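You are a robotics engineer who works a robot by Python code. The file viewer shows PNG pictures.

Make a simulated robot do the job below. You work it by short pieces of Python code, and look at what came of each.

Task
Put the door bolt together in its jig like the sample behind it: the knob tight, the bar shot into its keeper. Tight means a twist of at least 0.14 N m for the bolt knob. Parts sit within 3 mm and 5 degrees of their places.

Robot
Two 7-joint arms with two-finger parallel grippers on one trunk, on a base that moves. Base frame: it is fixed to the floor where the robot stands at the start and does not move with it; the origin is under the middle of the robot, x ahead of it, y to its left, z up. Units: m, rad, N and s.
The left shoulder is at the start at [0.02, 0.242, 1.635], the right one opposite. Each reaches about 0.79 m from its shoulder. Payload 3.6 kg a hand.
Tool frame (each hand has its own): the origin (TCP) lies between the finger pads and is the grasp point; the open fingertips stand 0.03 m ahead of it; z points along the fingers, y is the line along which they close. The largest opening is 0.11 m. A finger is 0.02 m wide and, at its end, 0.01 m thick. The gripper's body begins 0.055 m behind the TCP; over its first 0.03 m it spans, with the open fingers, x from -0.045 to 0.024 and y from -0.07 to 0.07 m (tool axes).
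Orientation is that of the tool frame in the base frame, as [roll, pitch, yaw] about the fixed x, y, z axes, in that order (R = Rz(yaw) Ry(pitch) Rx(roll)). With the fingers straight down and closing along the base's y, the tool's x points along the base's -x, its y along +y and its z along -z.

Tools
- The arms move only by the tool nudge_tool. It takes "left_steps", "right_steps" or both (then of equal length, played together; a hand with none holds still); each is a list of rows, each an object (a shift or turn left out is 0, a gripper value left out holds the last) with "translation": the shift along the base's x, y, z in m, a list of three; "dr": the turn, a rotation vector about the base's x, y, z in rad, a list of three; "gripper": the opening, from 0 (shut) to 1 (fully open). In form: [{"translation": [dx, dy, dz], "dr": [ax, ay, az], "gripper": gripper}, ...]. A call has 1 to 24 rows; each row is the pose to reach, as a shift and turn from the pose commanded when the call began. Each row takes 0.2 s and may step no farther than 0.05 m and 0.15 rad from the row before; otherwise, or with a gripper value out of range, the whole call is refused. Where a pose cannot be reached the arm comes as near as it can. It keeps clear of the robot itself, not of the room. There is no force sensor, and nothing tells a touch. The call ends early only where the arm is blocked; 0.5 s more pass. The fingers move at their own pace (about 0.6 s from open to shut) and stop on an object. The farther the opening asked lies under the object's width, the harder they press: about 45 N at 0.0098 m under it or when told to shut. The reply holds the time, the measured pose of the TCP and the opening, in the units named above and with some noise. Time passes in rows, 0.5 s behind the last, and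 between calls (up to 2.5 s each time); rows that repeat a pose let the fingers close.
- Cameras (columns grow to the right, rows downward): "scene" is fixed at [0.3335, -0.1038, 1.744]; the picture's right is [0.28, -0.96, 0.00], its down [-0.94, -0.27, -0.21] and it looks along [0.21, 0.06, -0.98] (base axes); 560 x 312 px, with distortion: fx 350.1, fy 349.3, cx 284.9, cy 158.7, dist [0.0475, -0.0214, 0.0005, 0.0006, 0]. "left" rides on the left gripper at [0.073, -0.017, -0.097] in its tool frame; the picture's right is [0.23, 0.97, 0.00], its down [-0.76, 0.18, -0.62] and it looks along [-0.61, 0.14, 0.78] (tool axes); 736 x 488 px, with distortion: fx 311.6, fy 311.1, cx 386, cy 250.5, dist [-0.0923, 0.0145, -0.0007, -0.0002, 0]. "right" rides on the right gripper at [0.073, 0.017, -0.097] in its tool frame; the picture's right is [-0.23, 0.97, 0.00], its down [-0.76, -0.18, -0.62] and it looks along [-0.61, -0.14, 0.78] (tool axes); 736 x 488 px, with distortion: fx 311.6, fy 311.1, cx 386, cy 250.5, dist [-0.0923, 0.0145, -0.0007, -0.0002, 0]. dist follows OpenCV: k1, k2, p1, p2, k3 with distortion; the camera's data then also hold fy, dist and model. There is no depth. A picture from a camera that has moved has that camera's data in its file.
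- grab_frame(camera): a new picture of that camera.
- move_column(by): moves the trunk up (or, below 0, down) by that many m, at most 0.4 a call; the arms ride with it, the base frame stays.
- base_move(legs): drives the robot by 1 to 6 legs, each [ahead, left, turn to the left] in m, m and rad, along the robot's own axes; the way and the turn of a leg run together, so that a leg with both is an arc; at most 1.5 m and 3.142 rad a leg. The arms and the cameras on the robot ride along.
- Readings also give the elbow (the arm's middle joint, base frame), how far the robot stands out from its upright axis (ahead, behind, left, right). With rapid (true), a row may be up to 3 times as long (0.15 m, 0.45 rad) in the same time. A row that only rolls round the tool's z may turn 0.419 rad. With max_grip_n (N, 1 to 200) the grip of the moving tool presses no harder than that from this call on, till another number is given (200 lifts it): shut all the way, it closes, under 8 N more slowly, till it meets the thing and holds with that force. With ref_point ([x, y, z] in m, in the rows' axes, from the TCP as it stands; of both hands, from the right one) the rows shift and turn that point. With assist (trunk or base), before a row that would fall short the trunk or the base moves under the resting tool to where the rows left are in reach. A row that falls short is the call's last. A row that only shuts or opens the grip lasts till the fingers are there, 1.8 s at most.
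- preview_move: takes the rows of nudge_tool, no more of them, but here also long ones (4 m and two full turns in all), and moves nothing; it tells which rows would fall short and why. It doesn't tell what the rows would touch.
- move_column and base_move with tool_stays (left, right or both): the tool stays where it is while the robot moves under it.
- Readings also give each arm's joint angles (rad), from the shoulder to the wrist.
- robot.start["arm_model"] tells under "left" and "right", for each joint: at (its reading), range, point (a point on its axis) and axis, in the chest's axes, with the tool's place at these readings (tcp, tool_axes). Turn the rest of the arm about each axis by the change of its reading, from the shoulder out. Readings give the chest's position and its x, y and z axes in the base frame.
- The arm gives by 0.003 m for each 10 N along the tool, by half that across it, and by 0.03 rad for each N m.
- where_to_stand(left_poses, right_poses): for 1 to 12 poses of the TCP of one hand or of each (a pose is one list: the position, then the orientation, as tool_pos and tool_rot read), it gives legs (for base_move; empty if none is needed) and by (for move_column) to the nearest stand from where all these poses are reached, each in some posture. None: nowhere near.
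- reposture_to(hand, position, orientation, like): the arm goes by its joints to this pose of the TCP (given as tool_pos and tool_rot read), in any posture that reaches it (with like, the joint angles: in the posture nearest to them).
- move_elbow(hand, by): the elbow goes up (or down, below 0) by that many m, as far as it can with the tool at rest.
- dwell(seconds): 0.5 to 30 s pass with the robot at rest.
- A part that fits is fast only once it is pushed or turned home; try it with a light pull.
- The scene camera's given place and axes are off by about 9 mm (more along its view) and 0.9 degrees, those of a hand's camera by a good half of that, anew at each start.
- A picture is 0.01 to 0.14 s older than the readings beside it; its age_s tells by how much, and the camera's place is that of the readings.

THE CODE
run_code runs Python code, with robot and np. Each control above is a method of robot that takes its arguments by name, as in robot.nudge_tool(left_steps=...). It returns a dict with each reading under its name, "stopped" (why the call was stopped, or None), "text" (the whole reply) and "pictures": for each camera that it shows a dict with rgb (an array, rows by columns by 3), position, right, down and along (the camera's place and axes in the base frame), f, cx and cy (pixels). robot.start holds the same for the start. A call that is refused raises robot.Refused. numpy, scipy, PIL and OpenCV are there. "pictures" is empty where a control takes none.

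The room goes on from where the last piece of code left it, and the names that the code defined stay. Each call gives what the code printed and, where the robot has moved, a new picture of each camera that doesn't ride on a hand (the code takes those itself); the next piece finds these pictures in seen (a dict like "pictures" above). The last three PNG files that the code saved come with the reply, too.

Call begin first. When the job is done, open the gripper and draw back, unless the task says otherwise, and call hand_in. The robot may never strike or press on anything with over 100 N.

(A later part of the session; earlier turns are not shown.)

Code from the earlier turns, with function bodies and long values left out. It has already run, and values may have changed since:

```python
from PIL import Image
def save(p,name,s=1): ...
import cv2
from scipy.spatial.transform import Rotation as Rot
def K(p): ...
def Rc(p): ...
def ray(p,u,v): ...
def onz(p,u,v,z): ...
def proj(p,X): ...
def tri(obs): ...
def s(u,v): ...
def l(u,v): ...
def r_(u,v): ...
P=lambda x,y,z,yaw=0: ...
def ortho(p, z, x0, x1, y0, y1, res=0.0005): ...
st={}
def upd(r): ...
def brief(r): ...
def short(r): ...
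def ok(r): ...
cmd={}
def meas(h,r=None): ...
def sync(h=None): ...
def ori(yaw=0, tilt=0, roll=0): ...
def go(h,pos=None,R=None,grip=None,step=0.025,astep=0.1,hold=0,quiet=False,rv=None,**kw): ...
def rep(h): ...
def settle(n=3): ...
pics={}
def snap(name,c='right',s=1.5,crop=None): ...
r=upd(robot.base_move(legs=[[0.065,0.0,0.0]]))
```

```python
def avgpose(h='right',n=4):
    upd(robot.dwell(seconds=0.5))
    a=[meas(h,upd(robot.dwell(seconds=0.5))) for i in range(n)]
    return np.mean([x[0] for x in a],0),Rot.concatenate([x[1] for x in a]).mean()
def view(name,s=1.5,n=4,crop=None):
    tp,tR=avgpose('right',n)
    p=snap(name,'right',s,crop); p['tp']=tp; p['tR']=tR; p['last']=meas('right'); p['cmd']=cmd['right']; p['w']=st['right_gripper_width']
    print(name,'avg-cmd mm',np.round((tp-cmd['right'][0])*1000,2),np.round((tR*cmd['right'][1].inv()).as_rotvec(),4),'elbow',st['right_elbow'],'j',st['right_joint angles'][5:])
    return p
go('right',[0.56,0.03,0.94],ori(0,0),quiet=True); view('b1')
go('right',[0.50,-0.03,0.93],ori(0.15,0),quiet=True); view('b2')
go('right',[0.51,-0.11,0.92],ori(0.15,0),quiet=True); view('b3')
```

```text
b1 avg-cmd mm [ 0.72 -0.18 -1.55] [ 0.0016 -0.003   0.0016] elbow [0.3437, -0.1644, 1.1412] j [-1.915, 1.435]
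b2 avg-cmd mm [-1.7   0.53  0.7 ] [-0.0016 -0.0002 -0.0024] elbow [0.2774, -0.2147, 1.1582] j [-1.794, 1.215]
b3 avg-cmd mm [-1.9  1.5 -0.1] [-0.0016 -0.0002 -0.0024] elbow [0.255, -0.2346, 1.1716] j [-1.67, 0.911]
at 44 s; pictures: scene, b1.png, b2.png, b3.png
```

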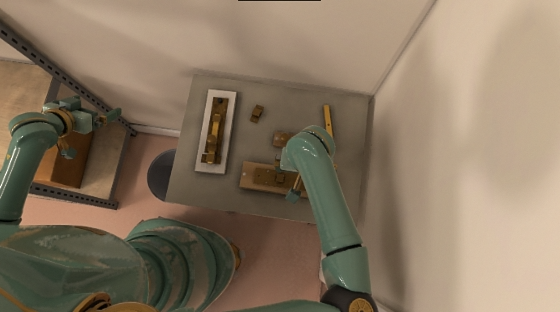

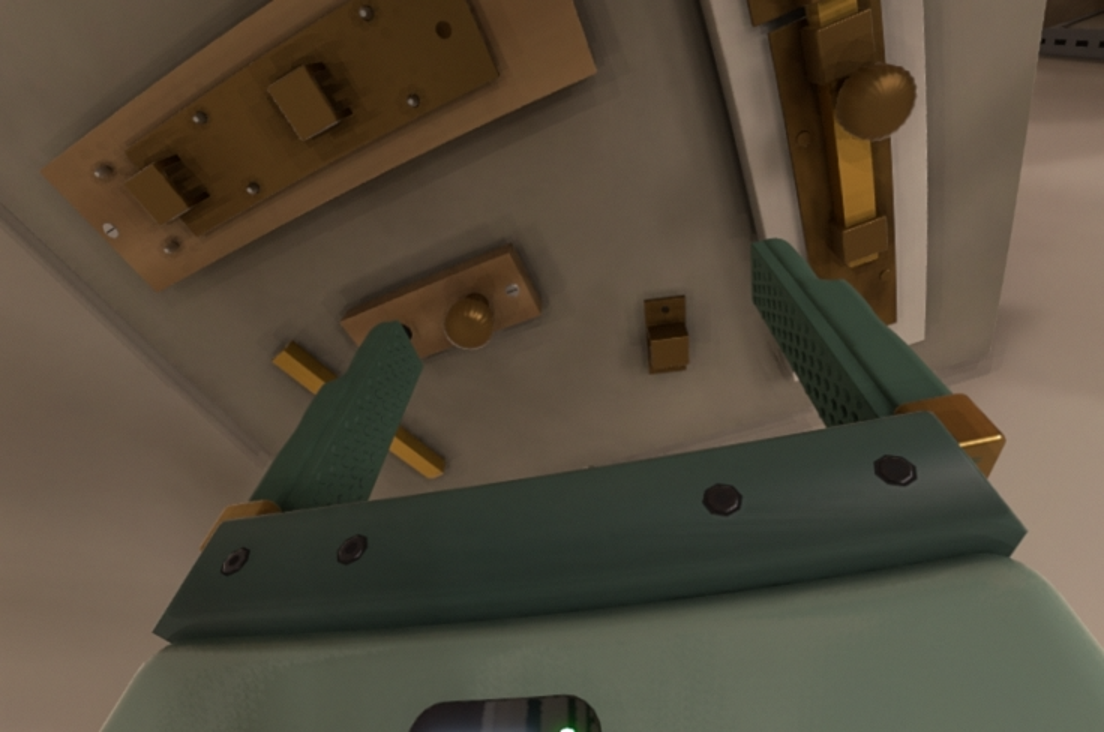

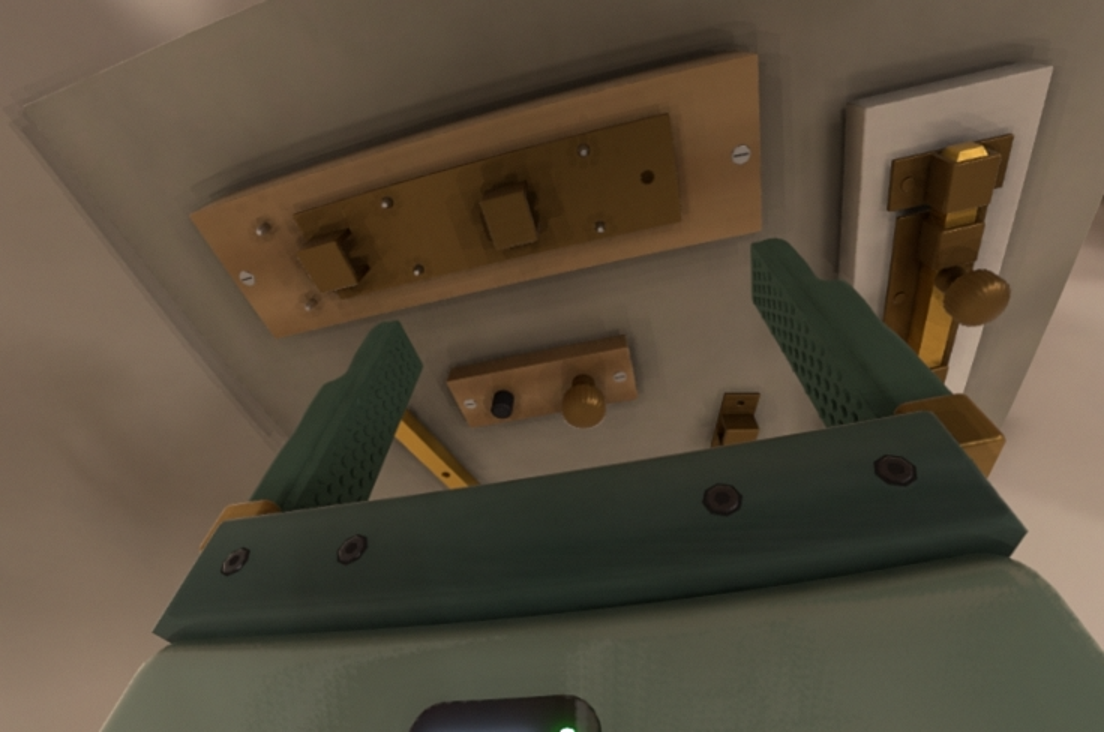

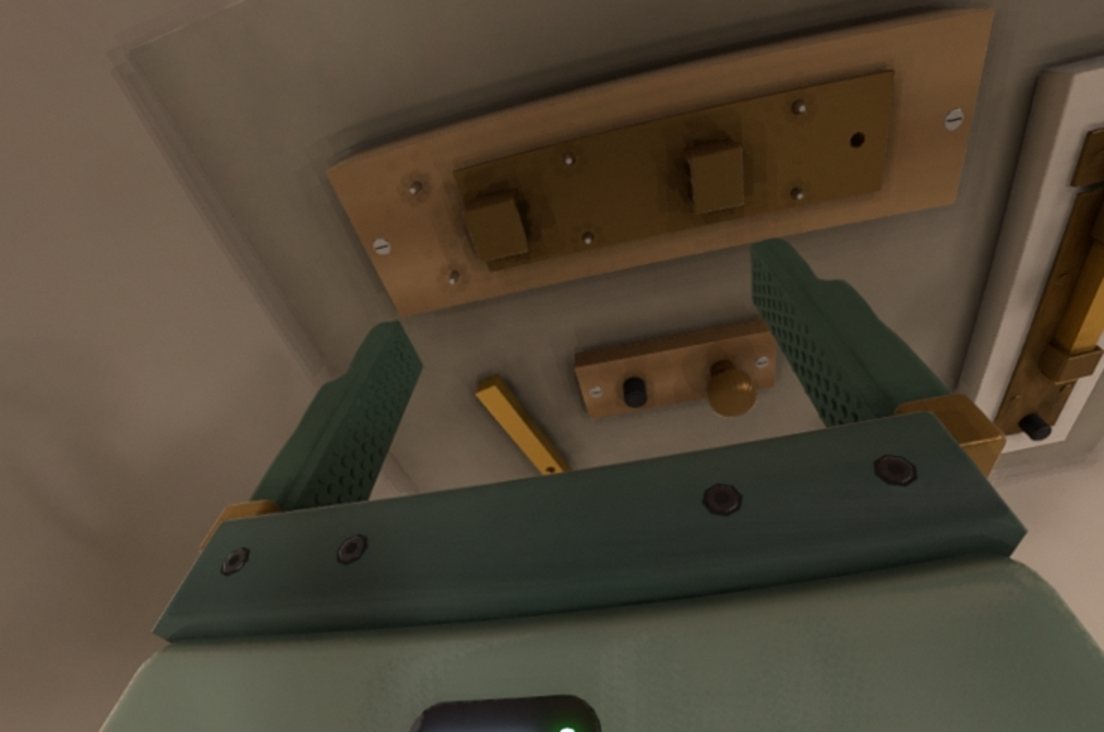

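```python
def shoulder():
    c=np.array(st['chest position']);A=np.array(st['chest axes'])
    return c+A.T@np.array([0.0196,-0.2417,0.0003])
WN=np.array([-0.155,0.988,0]); W0=np.array([0.255,-0.325,0])
def elbow_margin(pos,R):
    s_=shoulder(); w=np.array(pos)-0.19*R.apply([0,0,1]); d=w-s_; D=np.linalg.norm(d); u=d/D
    a,b=0.313,0.29
    if D>=a+b: return 9,D
    x=(a*a-b*b+D*D)/(2*D); rad=np.sqrt(max(a*a-x*x,0)); c=s_+u*x
    return float((c-W0)@WN-rad*np.sqrt(1-(u@WN)**2)-0.075),float(D)
print('now',elbow_margin(*cmd['right']))
go('right',[0.54,-0.03,0.92],quiet=False)
r=upd(robot.move_column(by=0.09)); short(r); settle()
go('right',[0.53,-0.03,0.93])
for P_ in [(0.49,-0.17,0.86),(0.49,-0.17,0.93),(0.51,-0.11,0.92),(0.46,0.06,0.87),(0.48,-0.09,0.89),(0.64,0.06,0.84),(0.59,-0.05,0.87),(0.645,-0.14,0.84)]:
    print(P_,elbow_margin(P_,ori()))
```

```text
now (0.008943292958938379, 0.42776750104193856)
right t 45.4 pos [ 0.5411 -0.03    0.9206] err mm [1.1 0.  0.6] rot err [-0.004 -0.001 -0.004] w 0.1099 elbow [0.306, -0.1934, 1.1437] j7 [-1.806, 1.126]
t 47.0 L [0.5252, 0.485, 0.9373] Lel [0.1183, 0.5145, 1.0447] R [0.5372, -0.0301, 1.0084] [-3.14, -0.001, -2.994] w 0.1099 Rel [0.3015, -0.1902, 1.2412] out [0.501, 0.316, 0.296, 0.549] chest [0.1058, 0.2847, 1.3588]  
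right t 50.3 pos [ 0.5306 -0.0305  0.9293] err mm [ 0.6 -0.5 -0.7] rot err [-0.     0.    -0.002] w 0.1099 elbow [0.295, -0.1735, 1.2076] j7 [-1.56, 0.951]
(0.49, -0.17, 0.86) (0.03955153957357675, 0.5229521897535634)
(0.49, -0.17, 0.93) (0.017993865100571174, 0.48497229732021485)
(0.51, -0.11, 0.92) (0.03475546946591608, 0.4827787207075794)
(0.46, 0.06, 0.87) (0.08943227532915728, 0.4486616620216697)
(0.48, -0.09, 0.89) (0.03656936959364178, 0.4700862348208538)
(0.64, 0.06, 0.84) (9, np.float64(0.6107005097165442))
(0.59, -0.05, 0.87) (0.11631434710643408, 0.5599801931926226)
(0.645, -0.14, 0.84) (9, np.float64(0.6413861444309871))
at 50 s; pictures: scene
```

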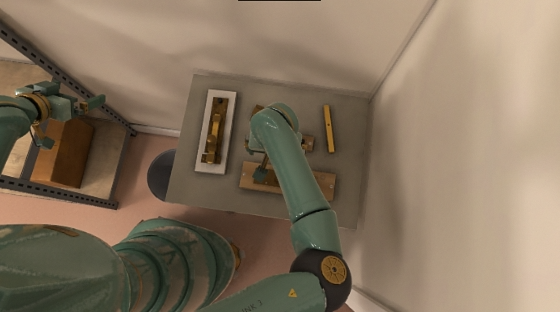

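```python
r=upd(robot.base_move(legs=[[0.0,0.045,0.0]])); short(r); settle(4); print(r['robot x, y, heading'])
_go=go
def go(h,pos=None,R=None,**kw):
    if h=='right':
        p1=cmd[h][0] if pos is None else np.array(pos,float); R1=R if R is not None else cmd[h][1]
        for f in (0.25,.5,.75,1):
            m,D=elbow_margin(cmd[h][0]*(1-f)+p1*f,R1)
            if m<0.015 or D>0.597: raise RuntimeError('elbow margin %.3f reach %.3f'%(m,D))
    return _go(h,pos,R,**kw)
go('right',[0.48,-0.06,0.92],ori(0.9),quiet=True); view('b4')
go('right',[0.475,-0.03,0.91],ori(1.72),quiet=True); view('b5')
go('right',[0.50,0.02,0.92],ori(2.5),quiet=True); view('b6')
```

```text
t 51.9 L [0.5264, 0.5297, 0.9393] Lel [0.1189, 0.5588, 1.0457] R [0.5302, 0.0145, 0.9301] [-3.14, 0.0, -2.996] w 0.1099 Rel [0.2937, -0.1285, 1.2047] out [0.496, 0.316, 0.303, 0.533] chest [0.107, 0.3292, 1.3585]  
[0.0898, 0.3273, 0.001]
b4 avg-cmd mm [ 0.98 -0.8  -0.28] [ 0.0004 -0.0011 -0.0004] elbow [0.2443, -0.1713, 1.2327] j [-1.393, 0.04]
b5 avg-cmd mm [ 0.7  -1.45 -1.7 ] [ 0.0017  0.0019 -0.0024] elbow [0.2502, -0.1626, 1.2203] j [-1.405, -0.691]
b6 avg-cmd mm [ 1.2 -1.3  0.2] [0.0011 0.0042 0.0026] elbow [0.2789, -0.1386, 1.2078] j [-1.515, -1.349]
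at 68 s; pictures: scene, b4.png, b5.png, b6.png
```

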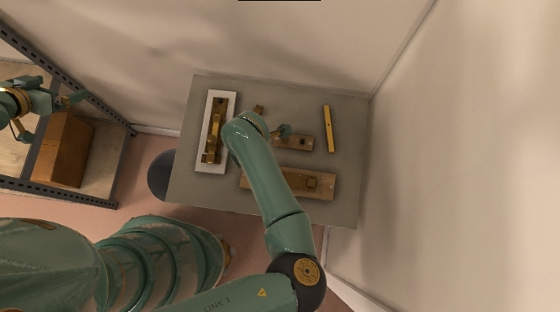

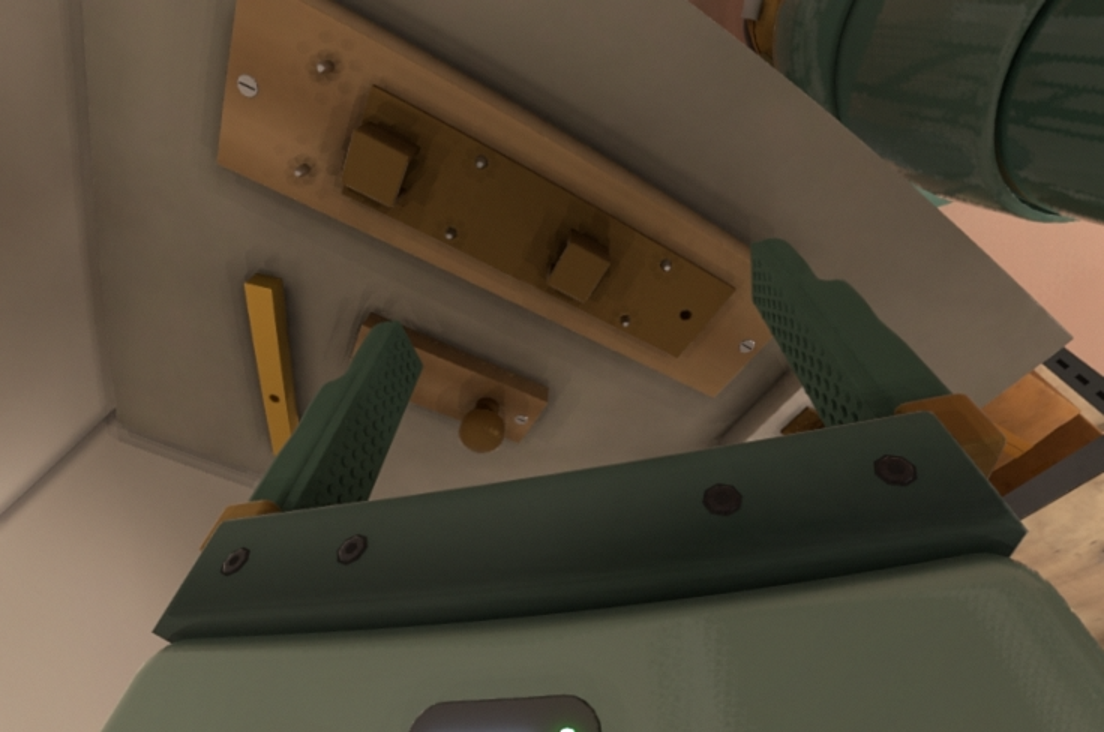

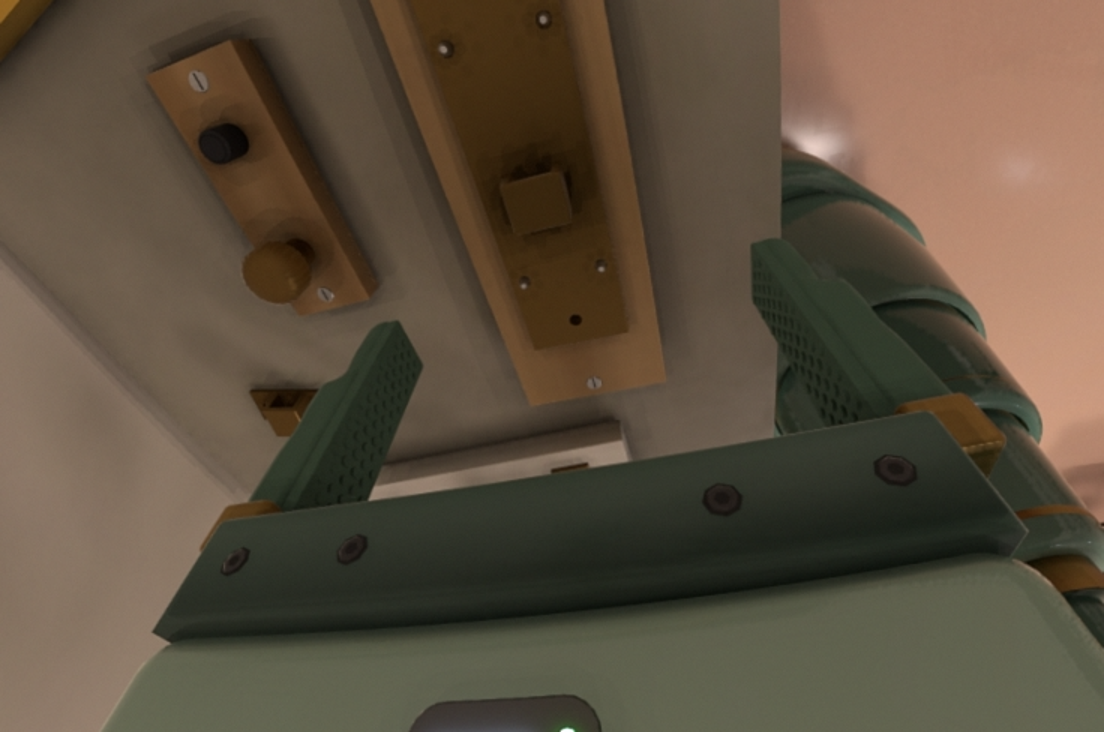

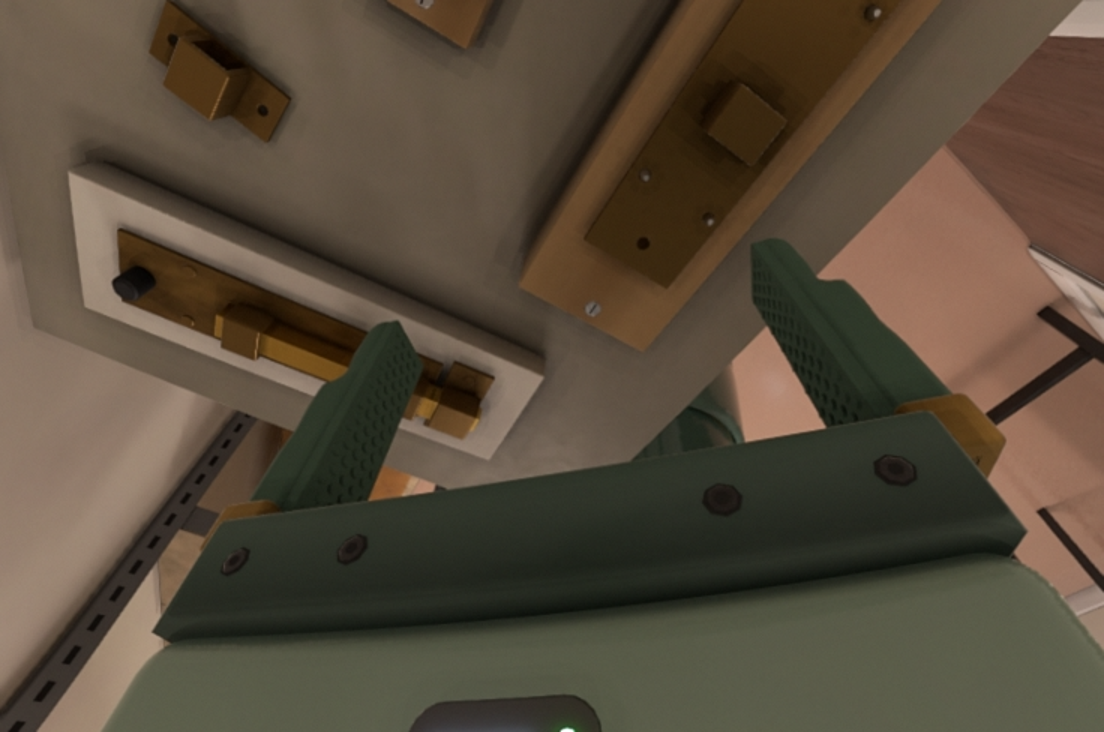

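```python
go('right',[0.565,0.12,0.925],ori(1.72),quiet=True); view('b7')
go('right',[0.53,0.13,0.925],ori(0.15),quiet=True); view('b8')
print(robot.preview_move(right_steps=[{'translation':[-0.06,-0.13,0],'dr':[0,0,-0.9]},{'translation':[-0.06,-0.13,0],'dr':[0,0,-1.58]}])['text'])
go('right',[0.48,0.0,0.925],ori(-0.7),quiet=True); view('b9')
print(st['text'])
```

```text
b7 avg-cmd mm [ 1.08 -0.85 -1.5 ] [ 0.0015 -0.0034  0.0016] elbow [0.3439, -0.0539, 1.1846] j [-1.635, -0.476]
b8 avg-cmd mm [ 0.83 -1.1  -0.7 ] [-0.0026 -0.0004  0.0016] elbow [0.3325, -0.0676, 1.1794] j [-1.681, 1.225]
every row is in reach
b9 avg-cmd mm [ 1.4  -0.8  -2.68] [-0.0008 -0.0019  0.0054] elbow [0.2563, -0.1561, 1.2098] j [-1.517, 1.834]
time_s: 83.7
left_tool_pos: [0.5262, 0.5298, 0.9393]
left_tool_rot: [3.138, 0.696, 3.135]
left_gripper_width: 0.1099
left_joint angles: [-0.08, -0.026, -0.115, 1.925, 0.26, -1.318, 0.471]
left_elbow: [0.1188, 0.5615, 1.0462]
right_tool_pos: [0.4814, -0.0008, 0.9223]
right_tool_rot: [3.141, 0.002, 2.447]
right_gripper_width: 0.1099
right_joint angles: [0.7, 0.979, -1.154, 1.702, 1.484, -1.517, 1.834]
right_elbow: [0.2563, -0.1561, 1.2098]
trunk travel left (down, up): [-0.472, 0.291]
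robot x, y, heading: [0.0898, 0.3272, 0.001]
stands out: [0.46, 0.316, 0.303, 0.56]
chest position: [0.1061, 0.33, 1.3593]
chest axes: [[0.9993, 0.0013, -0.0379], [-0.0013, 1.0, 0.0001], [0.0379, -0.0001, 0.9993]]
at 84 s; pictures: scene, b7.png, b8.png, b9.png
```

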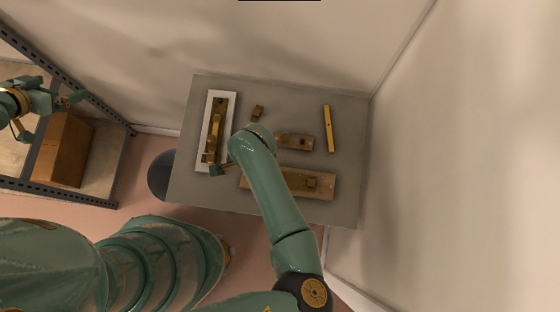

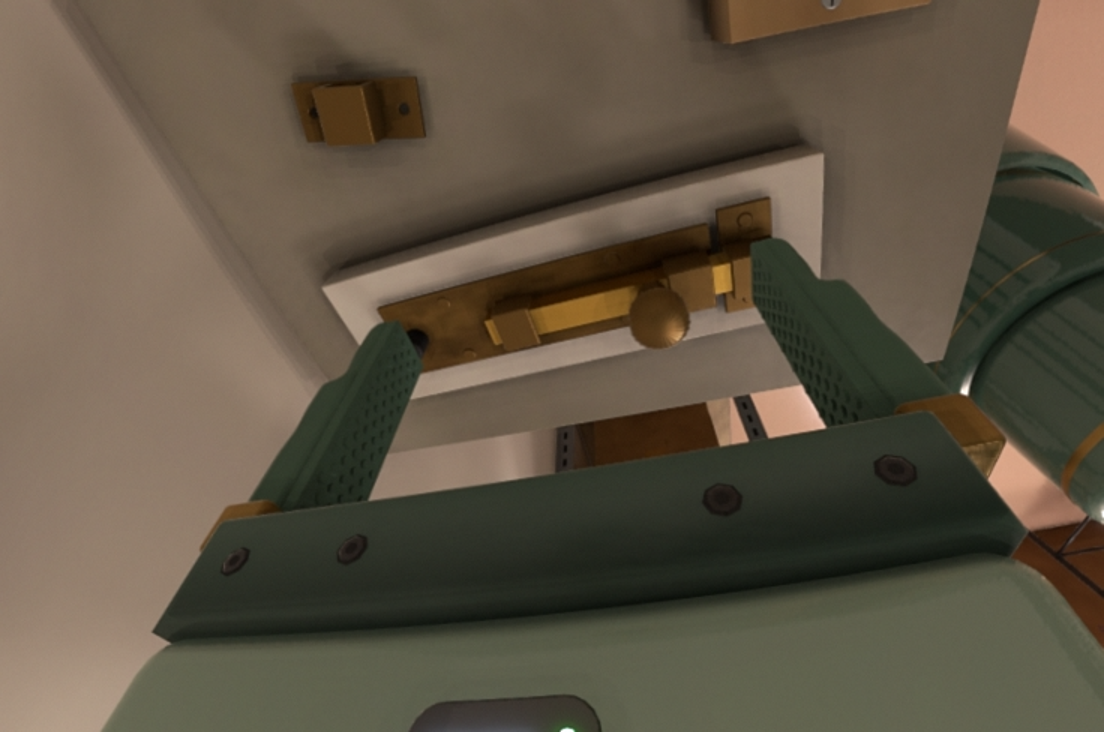

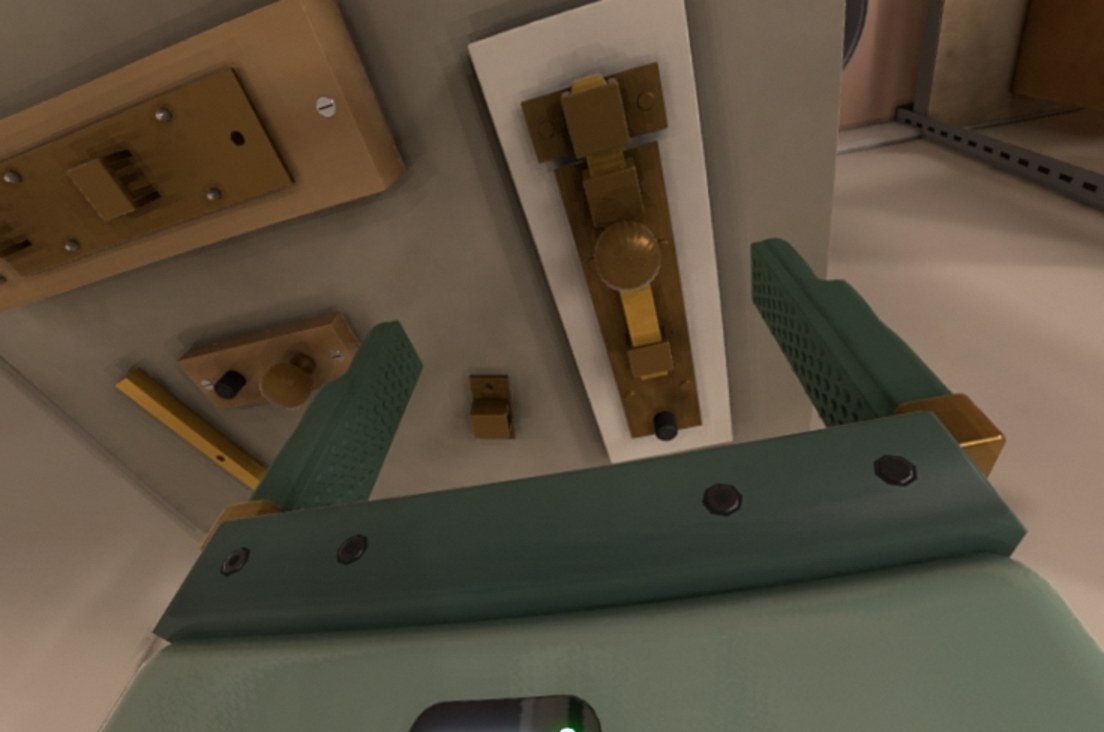

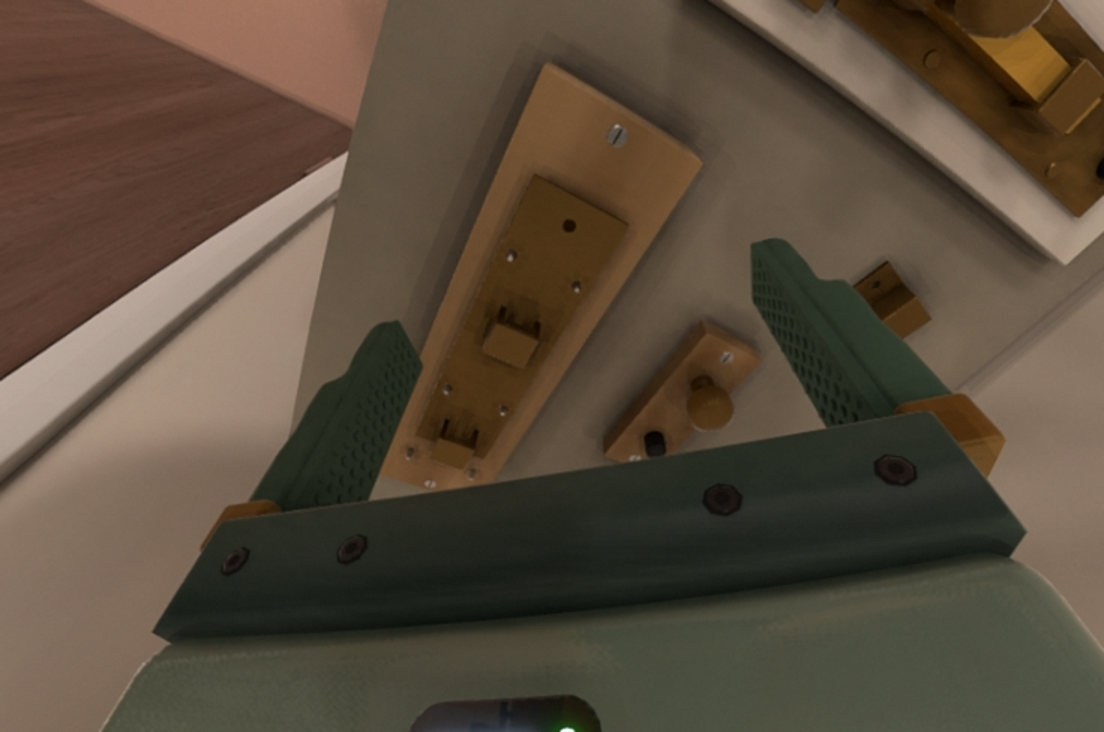

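```python
go('right',[0.465,-0.01,0.90],ori(-1.43),quiet=True); view('c1',s=2,crop=(100,0,660,340))
go('right',[0.485,-0.12,0.90],ori(-1.43),quiet=True); view('c2',s=2,crop=(100,0,660,340))
go('right',[0.475,-0.06,0.90],ori(-1.0),quiet=True)
go('right',[0.50,-0.12,0.90],ori(0.15),quiet=True); view('c3',s=2,crop=(100,0,660,340))
```

```text
c1 avg-cmd mm [-0.27 -1.55  1.2 ] [ 0.0019  0.0009 -0.0016] elbow [0.2448, -0.1562, 1.2047] j [-1.447, 2.52]
c2 avg-cmd mm [ 1.12 -3.1   1.8 ] [ 0.0019  0.0009 -0.0016] elbow [0.2351, -0.1748, 1.2246] j [-1.34, 2.11]
c3 avg-cmd mm [ 1.25 -2.1  -1.2 ] [-0.001   0.0029 -0.0034] elbow [0.247, -0.1618, 1.2186] j [-1.368, 0.506]
at 100 s; pictures: scene, c1.png, c2.png, c3.png
```

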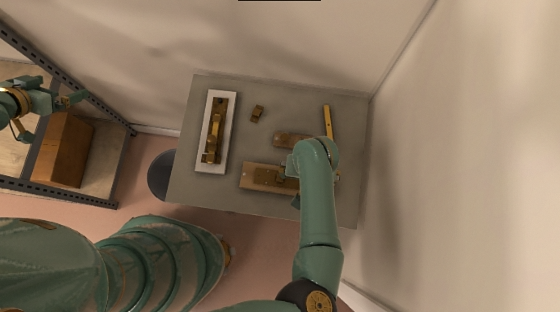

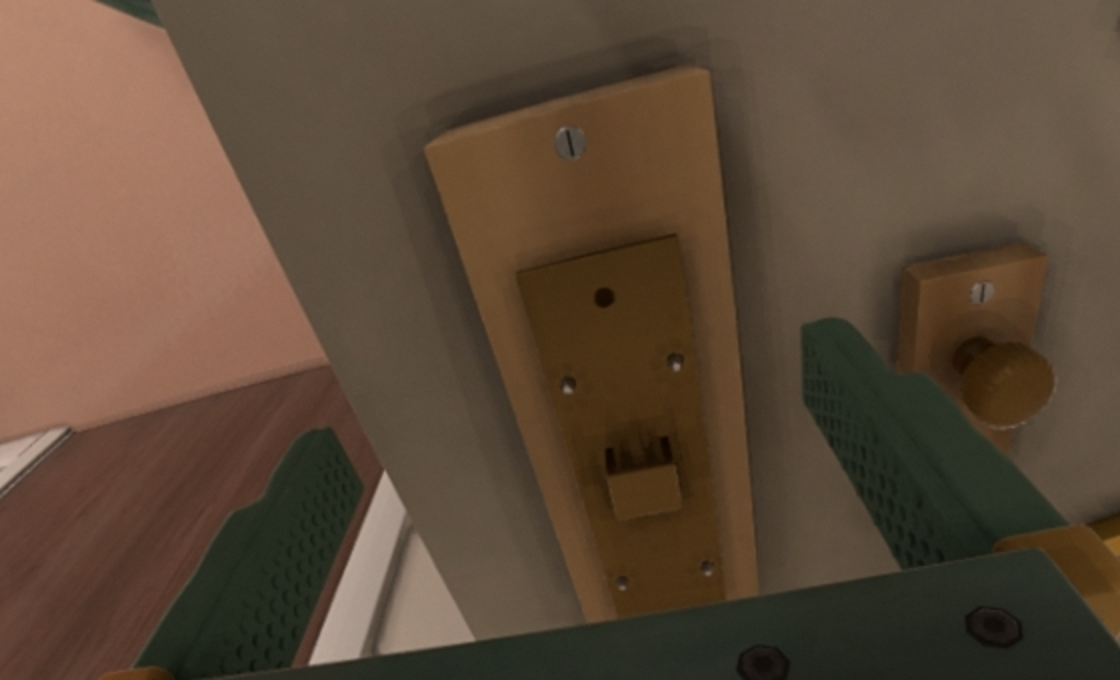

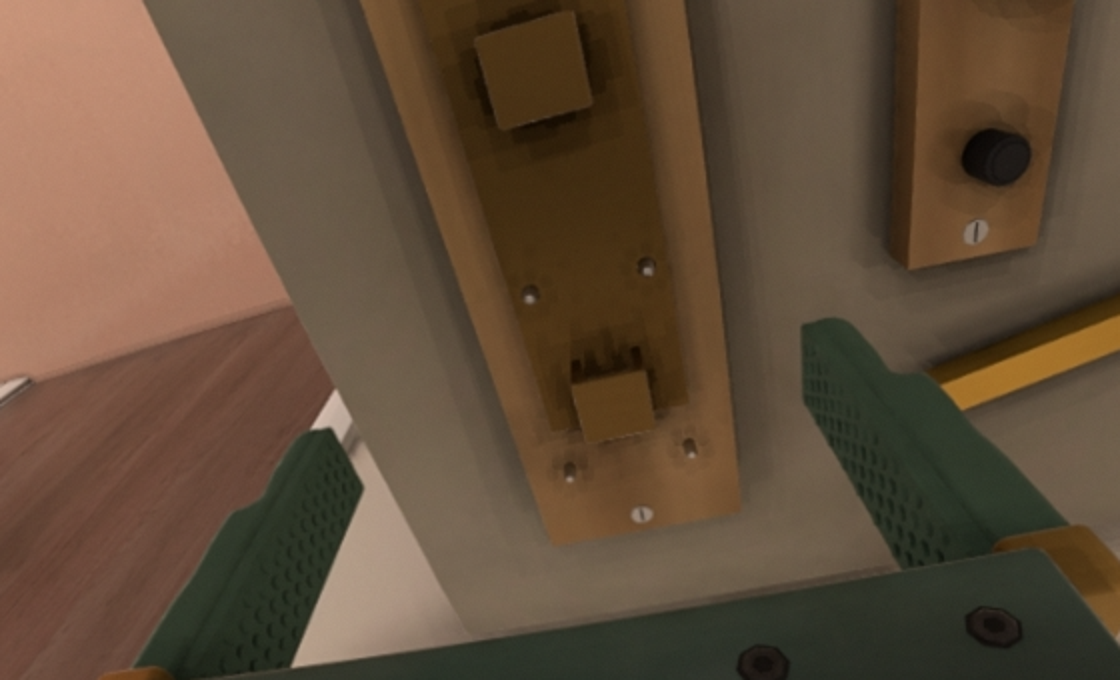

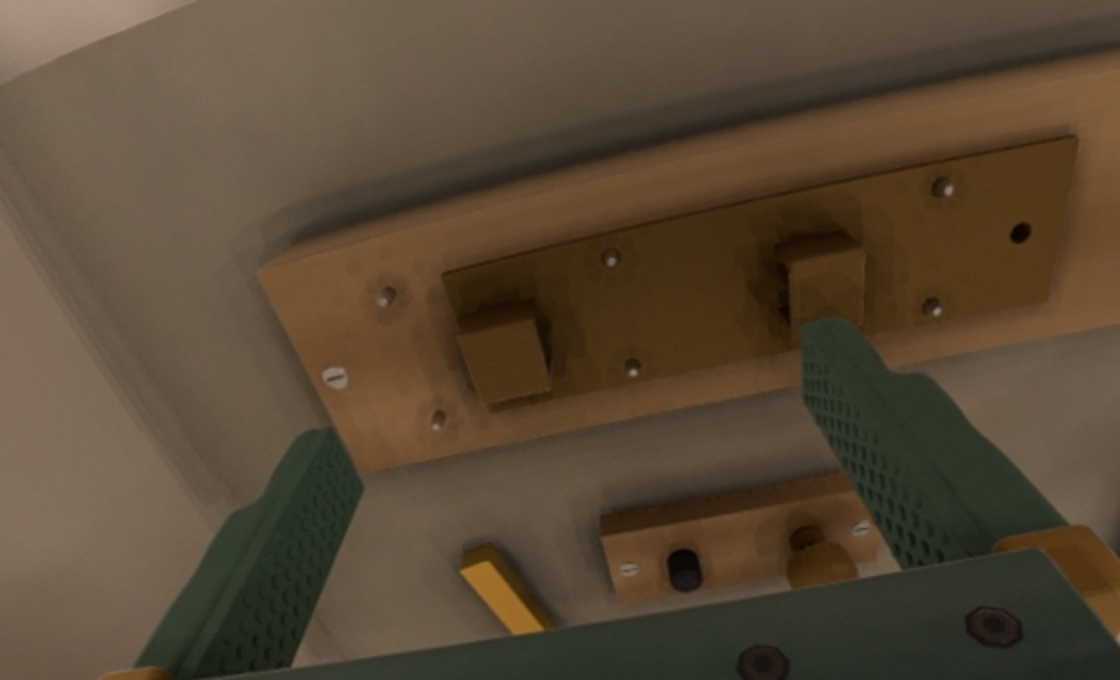

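```python
from scipy.optimize import least_squares
raw={
'b1':dict(H=(443,30),SR=(110,230),RL=(514,290),K1=(665,310),JLf=(596,71),JRn=(42,174),JRf=(161,291)),
'b2':dict(H=(647,177),SL=(741,154),SR=(247,278),RL=(619,377),RR=(470,404),K1=(741,403),BH=(445,475),JLn=(757,55),JLf=(761,232),JRn=(192,215),JRf=(275,337),PLn=(668,114),PLf=(681,219),PRn=(295,213)),
'b3':dict(H=(857,140),SL=(953,119),SR=(381,246),RL=(762,363),RR=(596,392),BH=(550,469),JLn=(993,11),JLf=(955,204),JRn=(328,171),JRf=(402,316),PLn=(893,72),PRn=(455,171)),
'b4':dict(H=(685,315),SL=(747,346),SR=(247,86),RL=(521,419),BH=(274,398),JRf=(218,162),JLf=(714,396),PLn=(735,289),PLf=(677,356),PRn=(375,86)),
'b5':dict(H=(575,320),SL=(594,383),RL=(326,295),RR=(197,81),JLn=(666,380),JLf=(531,405),PLn=(628,331),PLf=(536,350)),
'b6':dict(H=(643,243),SL=(593,309),K1=(263,110),JLf=(520,286),JLn=(643,351),PLf=(585,239),PLn=(667,287)),
'b7':dict(K1=(404,109)),
'b8':dict(H=(237,138),SL=(325,107),RL=(337,356),K1=(489,386),BH=(220,458),PLn=(233,69),PLf=(291,183)),
'b9':dict(H=(569,226),SL=(617,135),SR=(430,484),RL=(726,358),JLn=(546,64),JLf=(702,161),PLn=(534,175),PLf=(628,223),K1=(877,285)),
'c1':dict(H=(604,297),SL=(570,143),RL=(982,293),JLn=(425,149),JLf=(709,71),PLn=(518,273),PLf=(676,236)),
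'c2':dict(SR=(642,514),RR=(976,232),JRn=(553,546),JRf=(741,511)),
'c3':dict(H=(1020,233),SR=(335,377),RR=(629,569),RL=(861,528),JRn=(257,273),PRn=(443,274),PLn=(1077,138))}
def refine(p,u,v,kind,rad):
    im=np.asarray(p['rgb']).astype(float)
    for it in range(2):
        x0,y0=int(round(u)),int(round(v)); ys,xs=np.mgrid[y0-rad:y0+rad+1,x0-rad:x0+rad+1]
        if ys.min()<0: return u,v
        w=im[ys,xs]; rr=np.hypot(xs-u,ys-v)
        f=-w[...,0] if kind=='dark' else -(w[...,0]-w[...,2])
        bg=np.median(f[(rr>rad-1.2)&(rr<=rad+.3)]); pk=np.percentile(f[rr<2.2],70)
        m=np.clip(((f-bg)/(pk-bg)-0.25)/0.5,0,1)*(rr<=rad)
        u,v=(m*xs).sum()/m.sum(),(m*ys).sum()/m.sum()
    return u,v
obs=[]
for vn,d in raw.items():
    for k,(u,v) in d.items():
        if vn[0]=='b': u,v=(u+.5)/1.5-.5,(v+.5)/1.5-.5
        else: u,v=(u+.5)/2-.5+100,(v+.5)/2-.5
        sg=0.8
        if k in('H','K1','BH'): u,v=refine(pics[vn],u,v,'dark',8 if k=='H' else 5); sg=0.3 if k=='H' else .6
        elif k in('SL','SR','RL','RR'): u,v=refine(pics[vn],u,v,'grey',11 if k[0]=='S' else 9); sg=0.3
        obs.append((vn,k,u,v,sg))
# nominal mount
p=pics['b2']; lp,lR=p['last']
M_t=lR.inv().apply(p['position']-lp); M_R=lR.inv()*Rot.from_matrix(Rc(p))
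print(M_t,M_R.as_matrix().T)
def mkcam(p,tp,tR,mt,mR):
    q=dict(p); Rm=(tR*mR).as_matrix(); q['position']=tp+tR.apply(mt); q['right'],q['down'],q['along']=Rm.T; return q
def BA(src,sp=0.0007,sr=0.002,obs=obs,verbose=True):
    vs=sorted({o[0] for o in obs}); ks=sorted({o[1] for o in obs})
    def base(vn):
        p=pics[vn]
        return (p['tp'],p['tR']) if src=='avg' else p['cmd']
    X0=[]
    for k in ks:
        oo=[(pics[o[0]],o[2],o[3]) for o in obs if o[1]==k]; X0.append(tri(oo)[0])
    x0=np.r_[np.zeros(6+6*len(vs)),np.ravel(X0)]
    def unpack(x):
        mt=M_t+x[:3]; mR=Rot.from_rotvec(x[3:6])*M_R; cams={}
        for i,vn in enumerate(vs):
            tp,tR=base(vn); e=x[6+6*i:12+6*i]
            cams[vn]=mkcam(pics[vn],tp+e[:3],Rot.from_rotvec(e[3:])*tR,mt,mR)
        return mt,mR,cams,dict(zip(ks,x[6+6*len(vs):].reshape(-1,3)))
    grp={vn:[o for o in obs if o[0]==vn] for vn in vs}
    def f(x):
        mt,mR,cams,X=unpack(x); res=[]
        for vn in vs:
            g=grp[vn]; uv=proj(cams[vn],[X[o[1]] for o in g])
            res.append(((uv-np.array([o[2:4] for o in g]))/np.array([o[4] for o in g])[:,None]).ravel())
        e=x[6:6+6*len(vs)].reshape(-1,6)
        return np.r_[np.concatenate(res),(e[:,:3]/sp).ravel(),(e[:,3:]/sr).ravel(),x[:3]/0.004,x[3:6]/0.008]
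    s_=least_squares(f,x0,loss='soft_l1',f_scale=2,x_scale=0.001)
    cov=np.linalg.inv(s_.jac.T@s_.jac)
    if verbose:
        print(src,'cost',s_.cost,'mount',s_.x[:6],'sd',np.sqrt(np.diag(cov))[:6],'rms px',np.sqrt(np.mean(s_.fun[:2*len(obs)]**2)))
        for i,vn in enumerate(vs): print(vn,np.round(s_.x[6+6*i:12+6*i]*1000,1))
    return unpack(s_.x)
for src in ['cmd','avg']:
    mt,mR,cams,X=BA(src)
    for k,v in X.items(): print(k,v)
```

```text
[ 0.0744  0.0166 -0.0967] [[-0.2269  0.9739  0.0006]
 [-0.7608 -0.1769 -0.6244]
 [-0.608  -0.1421  0.7811]]
cmd cost 249.1955886860237 mount [-0.0048  0.0019  0.0003 -0.0089  0.0151  0.0058] sd [0.0006 0.0005 0.004  0.002  0.0026 0.0029] rms px 2.187180985613431
b1 [-0.1  1.1 -0.1  1.5 -0.7 -3.2]
b2 [-3.2  0.9  1.2  0.4  0.2  0.6]
b3 [-0.7  1.8  1.2  0.4  2.   4.2]
b4 [ 0.7 -0.5  0.5 -2.3  0.7  2.2]
b5 [ 0.2  0.6 -1.3  1.   1.2 -3.1]
b6 [0.4 0.1 0.  0.6 0.2 0.9]
b7 [-0.1 -0.4 -0.1 -0.4  0.2 -0.3]
b8 [-0.1 -0.6  0.3 -1.7 -1.4  0.6]
b9 [ 0.8 -0.3 -1.5  6.9 -0.3 -0.2]
c1 [-0.2  0.3 -0.4 -0.   1.9 -1.4]
c2 [-0.2 -2.5 -0.5 -0.2 -0.7 -3.5]
c3 [ 0.9 -0.9  0.5 -2.3 -2.6  2.2]
BH [ 0.6777 -0.1387  0.8071]
H [0.4772 0.0028 0.8307]
JLf [0.5046 0.0539 0.8275]
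JLn [0.4364 0.0443 0.8272]
JRf [ 0.5418 -0.1931  0.8248]
JRn [ 0.4732 -0.203   0.8258]
K1 [0.6331 0.068  0.7995]
PLf [0.4965 0.0173 0.8299]
PLn [0.4545 0.0113 0.8297]
PRn [ 0.4797 -0.1522  0.8253]
RL [ 0.5946 -0.0112  0.811 ]
RR [ 0.6048 -0.1039  0.8165]
SL [0.4714 0.0416 0.8289]
SR [ 0.505  -0.1887  0.8325]
avg cost 243.0844056725049 mount [-0.0046  0.0021 -0.0001 -0.0081  0.015   0.0081] sd [0.0006 0.0005 0.004  0.0021 0.0025 0.0029] rms px 2.217913210195527
b1 [-0.3  0.4  0.7  0.3 -0.5 -4.1]
b2 [-0.9 -0.1 -0.1  0.8 -0.2  1.7]
b3 [ 1.3 -0.2  1.1 -0.9  1.2  4.5]
b4 [ 0.  -0.5  0.4 -2.5  1.7  1.8]
b5 [-0.1  1.   0.   0.7  0.5 -1.5]
b6 [ 0.3  0.2 -0.2  0.3  0.6  0.1]
b7 [-0.5 -0.6 -0.2 -0.4  0.6 -0.5]
b8 [-0.1 -0.1  0.1 -0.8 -1.4  0.5]
b9 [ 0.2 -0.2  0.   5.3 -0.9 -3.6]
c1 [ 0.8  0.8 -1.8  0.3  1.7 -0.6]
c2 [-0.6 -0.8 -2.7  0.2  0.1 -2.5]
c3 [ 0.1  0.2  1.3 -1.2 -2.7  4. ]
BH [ 0.6786 -0.1406  0.8065]
H [0.4778 0.002  0.8304]
JLf [0.5053 0.053  0.8271]
JLn [0.437  0.0435 0.8272]
JRf [ 0.5422 -0.1949  0.8239]
JRn [ 0.4733 -0.2049  0.8244]
K1 [0.634  0.0669 0.799 ]
PLf [0.4971 0.0164 0.8295]
PLn [0.4551 0.0105 0.8295]
PRn [ 0.4798 -0.1534  0.8246]
RL [ 0.5953 -0.0125  0.8105]
RR [ 0.6055 -0.1053  0.8157]
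SL [0.4721 0.0407 0.8287]
SR [ 0.5053 -0.1904  0.8314]
at 100 s; pictures: none, as the robot has not moved
```

```python
from PIL import ImageDraw
def sheet(items,name,half=12,sc=5,cols=10):
    W=2*half*sc; rows=(len(items)+cols-1)//cols
    out=Image.new('RGB',(W*cols,W*rows))
    for i,(p,u,v,lab,extra) in enumerate(items):
        M=np.array([[1/sc,0,u-half+.5/sc],[0,1/sc,v-half+.5/sc]])
        a=cv2.warpAffine(np.asarray(p['rgb']).astype(np.uint8),M,(W,W),flags=cv2.INTER_CUBIC|cv2.WARP_INVERSE_MAP)
        a=np.clip(a*1.6,0,255).astype(np.uint8)
        im=Image.fromarray(a); d=ImageDraw.Draw(im); c=W/2-.5
        d.ellipse([c-1.5,c-1.5,c+1.5,c+1.5],fill='red'); d.text((2,2),lab,fill='white')
        if extra is not None:
            x,y=c+(extra[0]-u)*sc,c+(extra[1]-v)*sc; d.ellipse([x-1.5,y-1.5,x+1.5,y+1.5],fill='cyan')
        out.paste(im,((i%cols)*W,(i//cols)*W))
    out.save(name)
it=[(pics[o[0]],o[2],o[3],o[0]+o[1],proj(cams[o[0]],X[o[1]])[0]) for o in obs]
sheet(it,'sheet.png',cols=11)
```

```text
at 100 s; pictures: sheet.png
```

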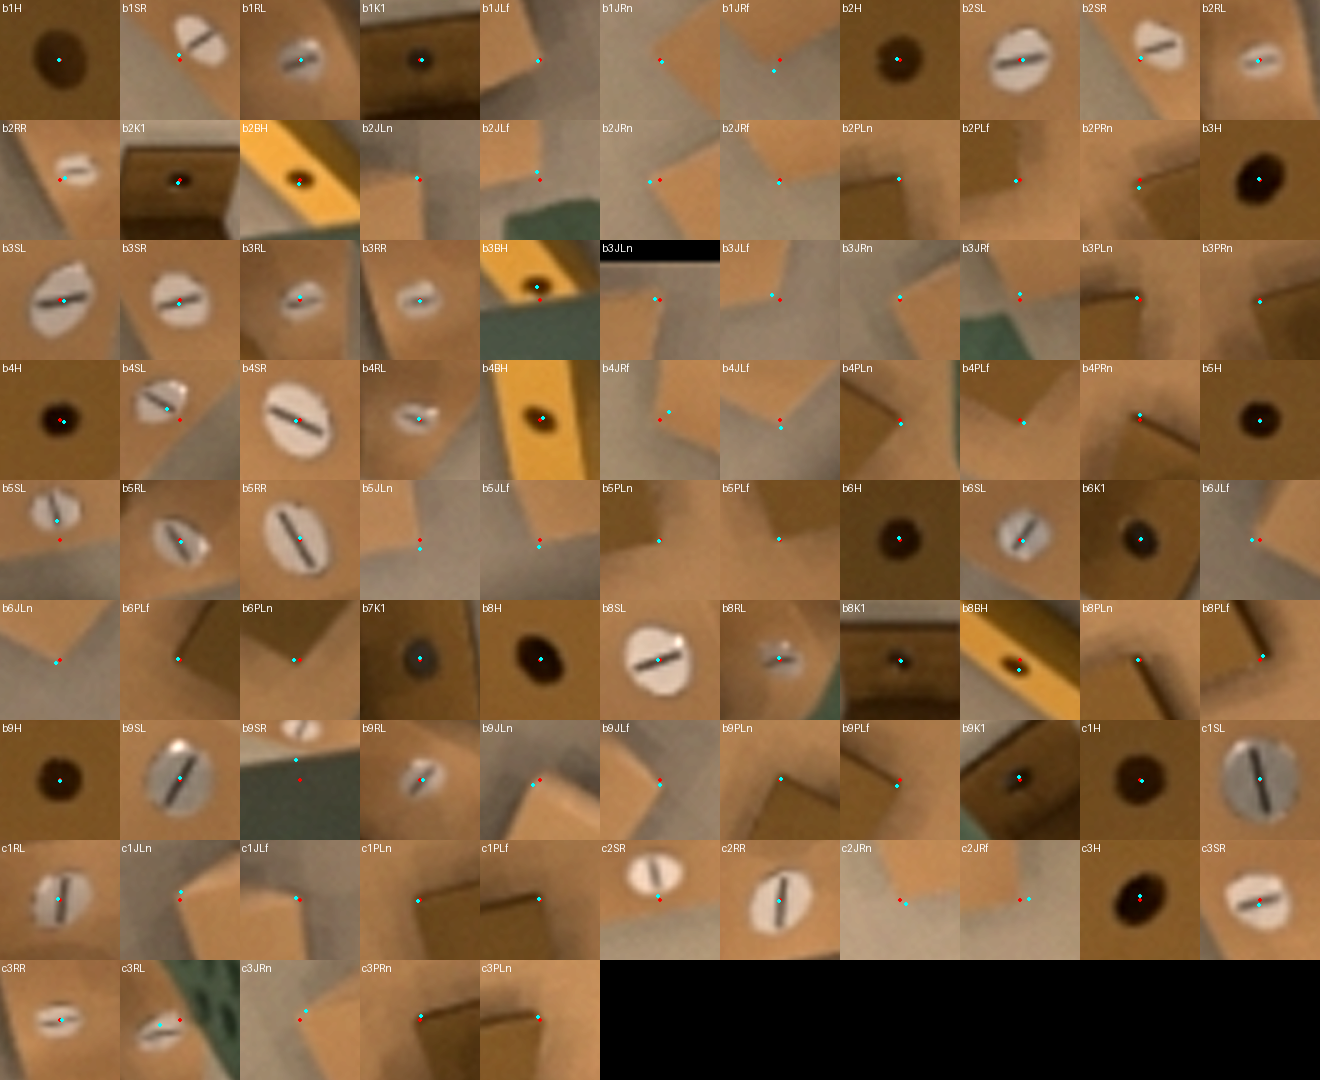

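```python
from scipy import ndimage as ndi
def refine(p,u,v,kind,rad=12):
    sc=4; W=2*rad*sc
    M=np.array([[1/sc,0,u-rad],[0,1/sc,v-rad]])
    w=cv2.warpAffine(np.asarray(p['rgb']).astype(np.float32),M,(W,W),flags=cv2.INTER_CUBIC|cv2.WARP_INVERSE_MAP,borderMode=cv2.BORDER_REPLICATE)
    f=-w[...,0] if kind=='dark' else -(w[...,0]-w[...,2])
    ys,xs=np.mgrid[:W,:W]; rr=np.hypot(xs-rad*sc,ys-rad*sc)/sc
    pk=np.median(f[rr<1.3]); bg=np.percentile(f[(rr>4)&(rr<9)],25)
    m=f>(pk+bg)/2; m=ndi.binary_opening(m,iterations=2); lab,n=ndi.label(m); k=lab[rad*sc,rad*sc]
    if k==0: return u,v,False
    m=ndi.binary_fill_holes(lab==k)
    if m[0].any() or m[-1].any() or m[:,0].any() or m[:,-1].any(): return u,v,False
    return u-rad+xs[m].mean()/sc,v-rad+ys[m].mean()/sc,True
obs=[]
for vn,d in raw.items():
    for k,(u,v) in d.items():
        if vn[0]=='b': u,v=(u+.5)/1.5-.5,(v+.5)/1.5-.5
        else: u,v=(u+.5)/2-.5+100,(v+.5)/2-.5
        sg=0.7
        if k in('H','K1','BH','SL','SR','RL','RR'):
            u,v,ok_=refine(pics[vn],u,v,'dark' if k in('H','K1','BH') else 'grey'); sg=0.25 if ok_ and k!='K1' else .6
        obs.append((vn,k,u,v,sg))
for src in ['cmd','avg']:
    mt,mR,cams,X=BA(src,obs=obs)
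    for k,v in X.items(): print(k,v)
it=[(pics[o[0]],o[2],o[3],o[0]+o[1],proj(cams[o[0]],X[o[1]])[0]) for o in obs]
sheet(it,'sheet.png',cols=11)
```

```text
cmd cost 64.68039368948018 mount [-0.002   0.0028  0.0001 -0.0046  0.0019  0.0039] sd [0.0005 0.0004 0.004  0.0017 0.0018 0.0029] rms px 0.6295993343772561
b1 [-0.2  1.3  0.1  0.7 -0.3 -0.1]
b2 [-3.2  0.6  1.4 -0.5  1.2 -0.4]
b3 [-0.9  2.  -0.   0.6 -0.4  0.2]
b4 [ 0.5 -0.3 -0.3  0.5 -0.4 -0.7]
b5 [ 0.3  0.2 -0.8  1.   0.8 -0.6]
b6 [ 0.6  0.1  0.3  0.6 -0.9  1. ]
b7 [ 0.1 -0.4 -0.  -0.3 -0.1 -0.2]
b8 [-0.1 -0.5  0.1 -1.3  0.3  0.5]
b9 [ 0.9  0.  -1.2  1.  -0.5  6.3]
c1 [-0.5 -0.2  0.3 -0.4  0.1 -0.9]
c2 [-0.3 -1.7  1.4 -0.8 -0.5 -0.9]
c3 [ 1.3 -0.7 -1.  -0.7  1.1 -1.9]
BH [ 0.6767 -0.1386  0.8102]
H [0.477  0.0027 0.8311]
JLf [0.5044 0.054  0.8282]
JLn [0.4361 0.044  0.8274]
JRf [ 0.5417 -0.193   0.8261]
JRn [ 0.473  -0.2024  0.8272]
K1 [0.6332 0.0683 0.801 ]
PLf [0.4964 0.0174 0.8306]
PLn [0.4543 0.0112 0.83  ]
PRn [ 0.4781 -0.1508  0.829 ]
RL [ 0.5951 -0.0113  0.8123]
RR [ 0.6086 -0.1038  0.8128]
SL [0.4713 0.0413 0.8281]
SR [ 0.5055 -0.1897  0.8285]
avg cost 41.77540128570767 mount [-0.0019  0.003   0.     -0.0034  0.0027  0.0063] sd [0.0005 0.0004 0.004  0.0016 0.0018 0.0028] rms px 0.6140831315102823
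b1 [-0.3  0.6  1.  -0.6 -0.1 -1.2]
b2 [-1.  -0.5  0.1 -0.2  0.4  0.8]
b3 [ 1.2 -0.2 -0.  -0.4 -0.8  0.7]
b4 [-0.3 -0.4 -0.3  0.2  0.8 -1.4]
b5 [-0.1  0.6  0.5  0.4  0.2  0.6]
b6 [ 0.3  0.2 -0.   0.2 -0.5 -0.1]
b7 [-0.3 -0.5 -0.1 -0.4  0.4 -0.4]
b8 [ 0.1  0.  -0.2 -0.1  0.3 -0.1]
b9 [ 0.2 -0.1  0.5  0.7 -1.2  1.2]
c1 [ 0.5  0.2 -0.9 -0.2  0.  -0.4]
c2 [-0.7 -0.2 -0.4 -0.   0.7 -0. ]
c3 [ 0.5  0.3 -0.1  0.   0.3 -0. ]
BH [ 0.6778 -0.1408  0.8093]
H [0.4776 0.0017 0.8305]
JLf [0.5051 0.053  0.8275]
JLn [0.4367 0.0432 0.8269]
JRf [ 0.542  -0.195   0.8251]
JRn [ 0.473  -0.2043  0.8258]
K1 [0.6342 0.067  0.8001]
PLf [0.4971 0.0164 0.8299]
PLn [0.4548 0.0103 0.8294]
PRn [ 0.4783 -0.1522  0.828 ]
RL [ 0.5959 -0.0127  0.8114]
RR [ 0.6094 -0.1055  0.8116]
SL [0.472  0.0404 0.8275]
SR [ 0.5057 -0.1915  0.8274]
at 100 s; pictures: sheet.png
```

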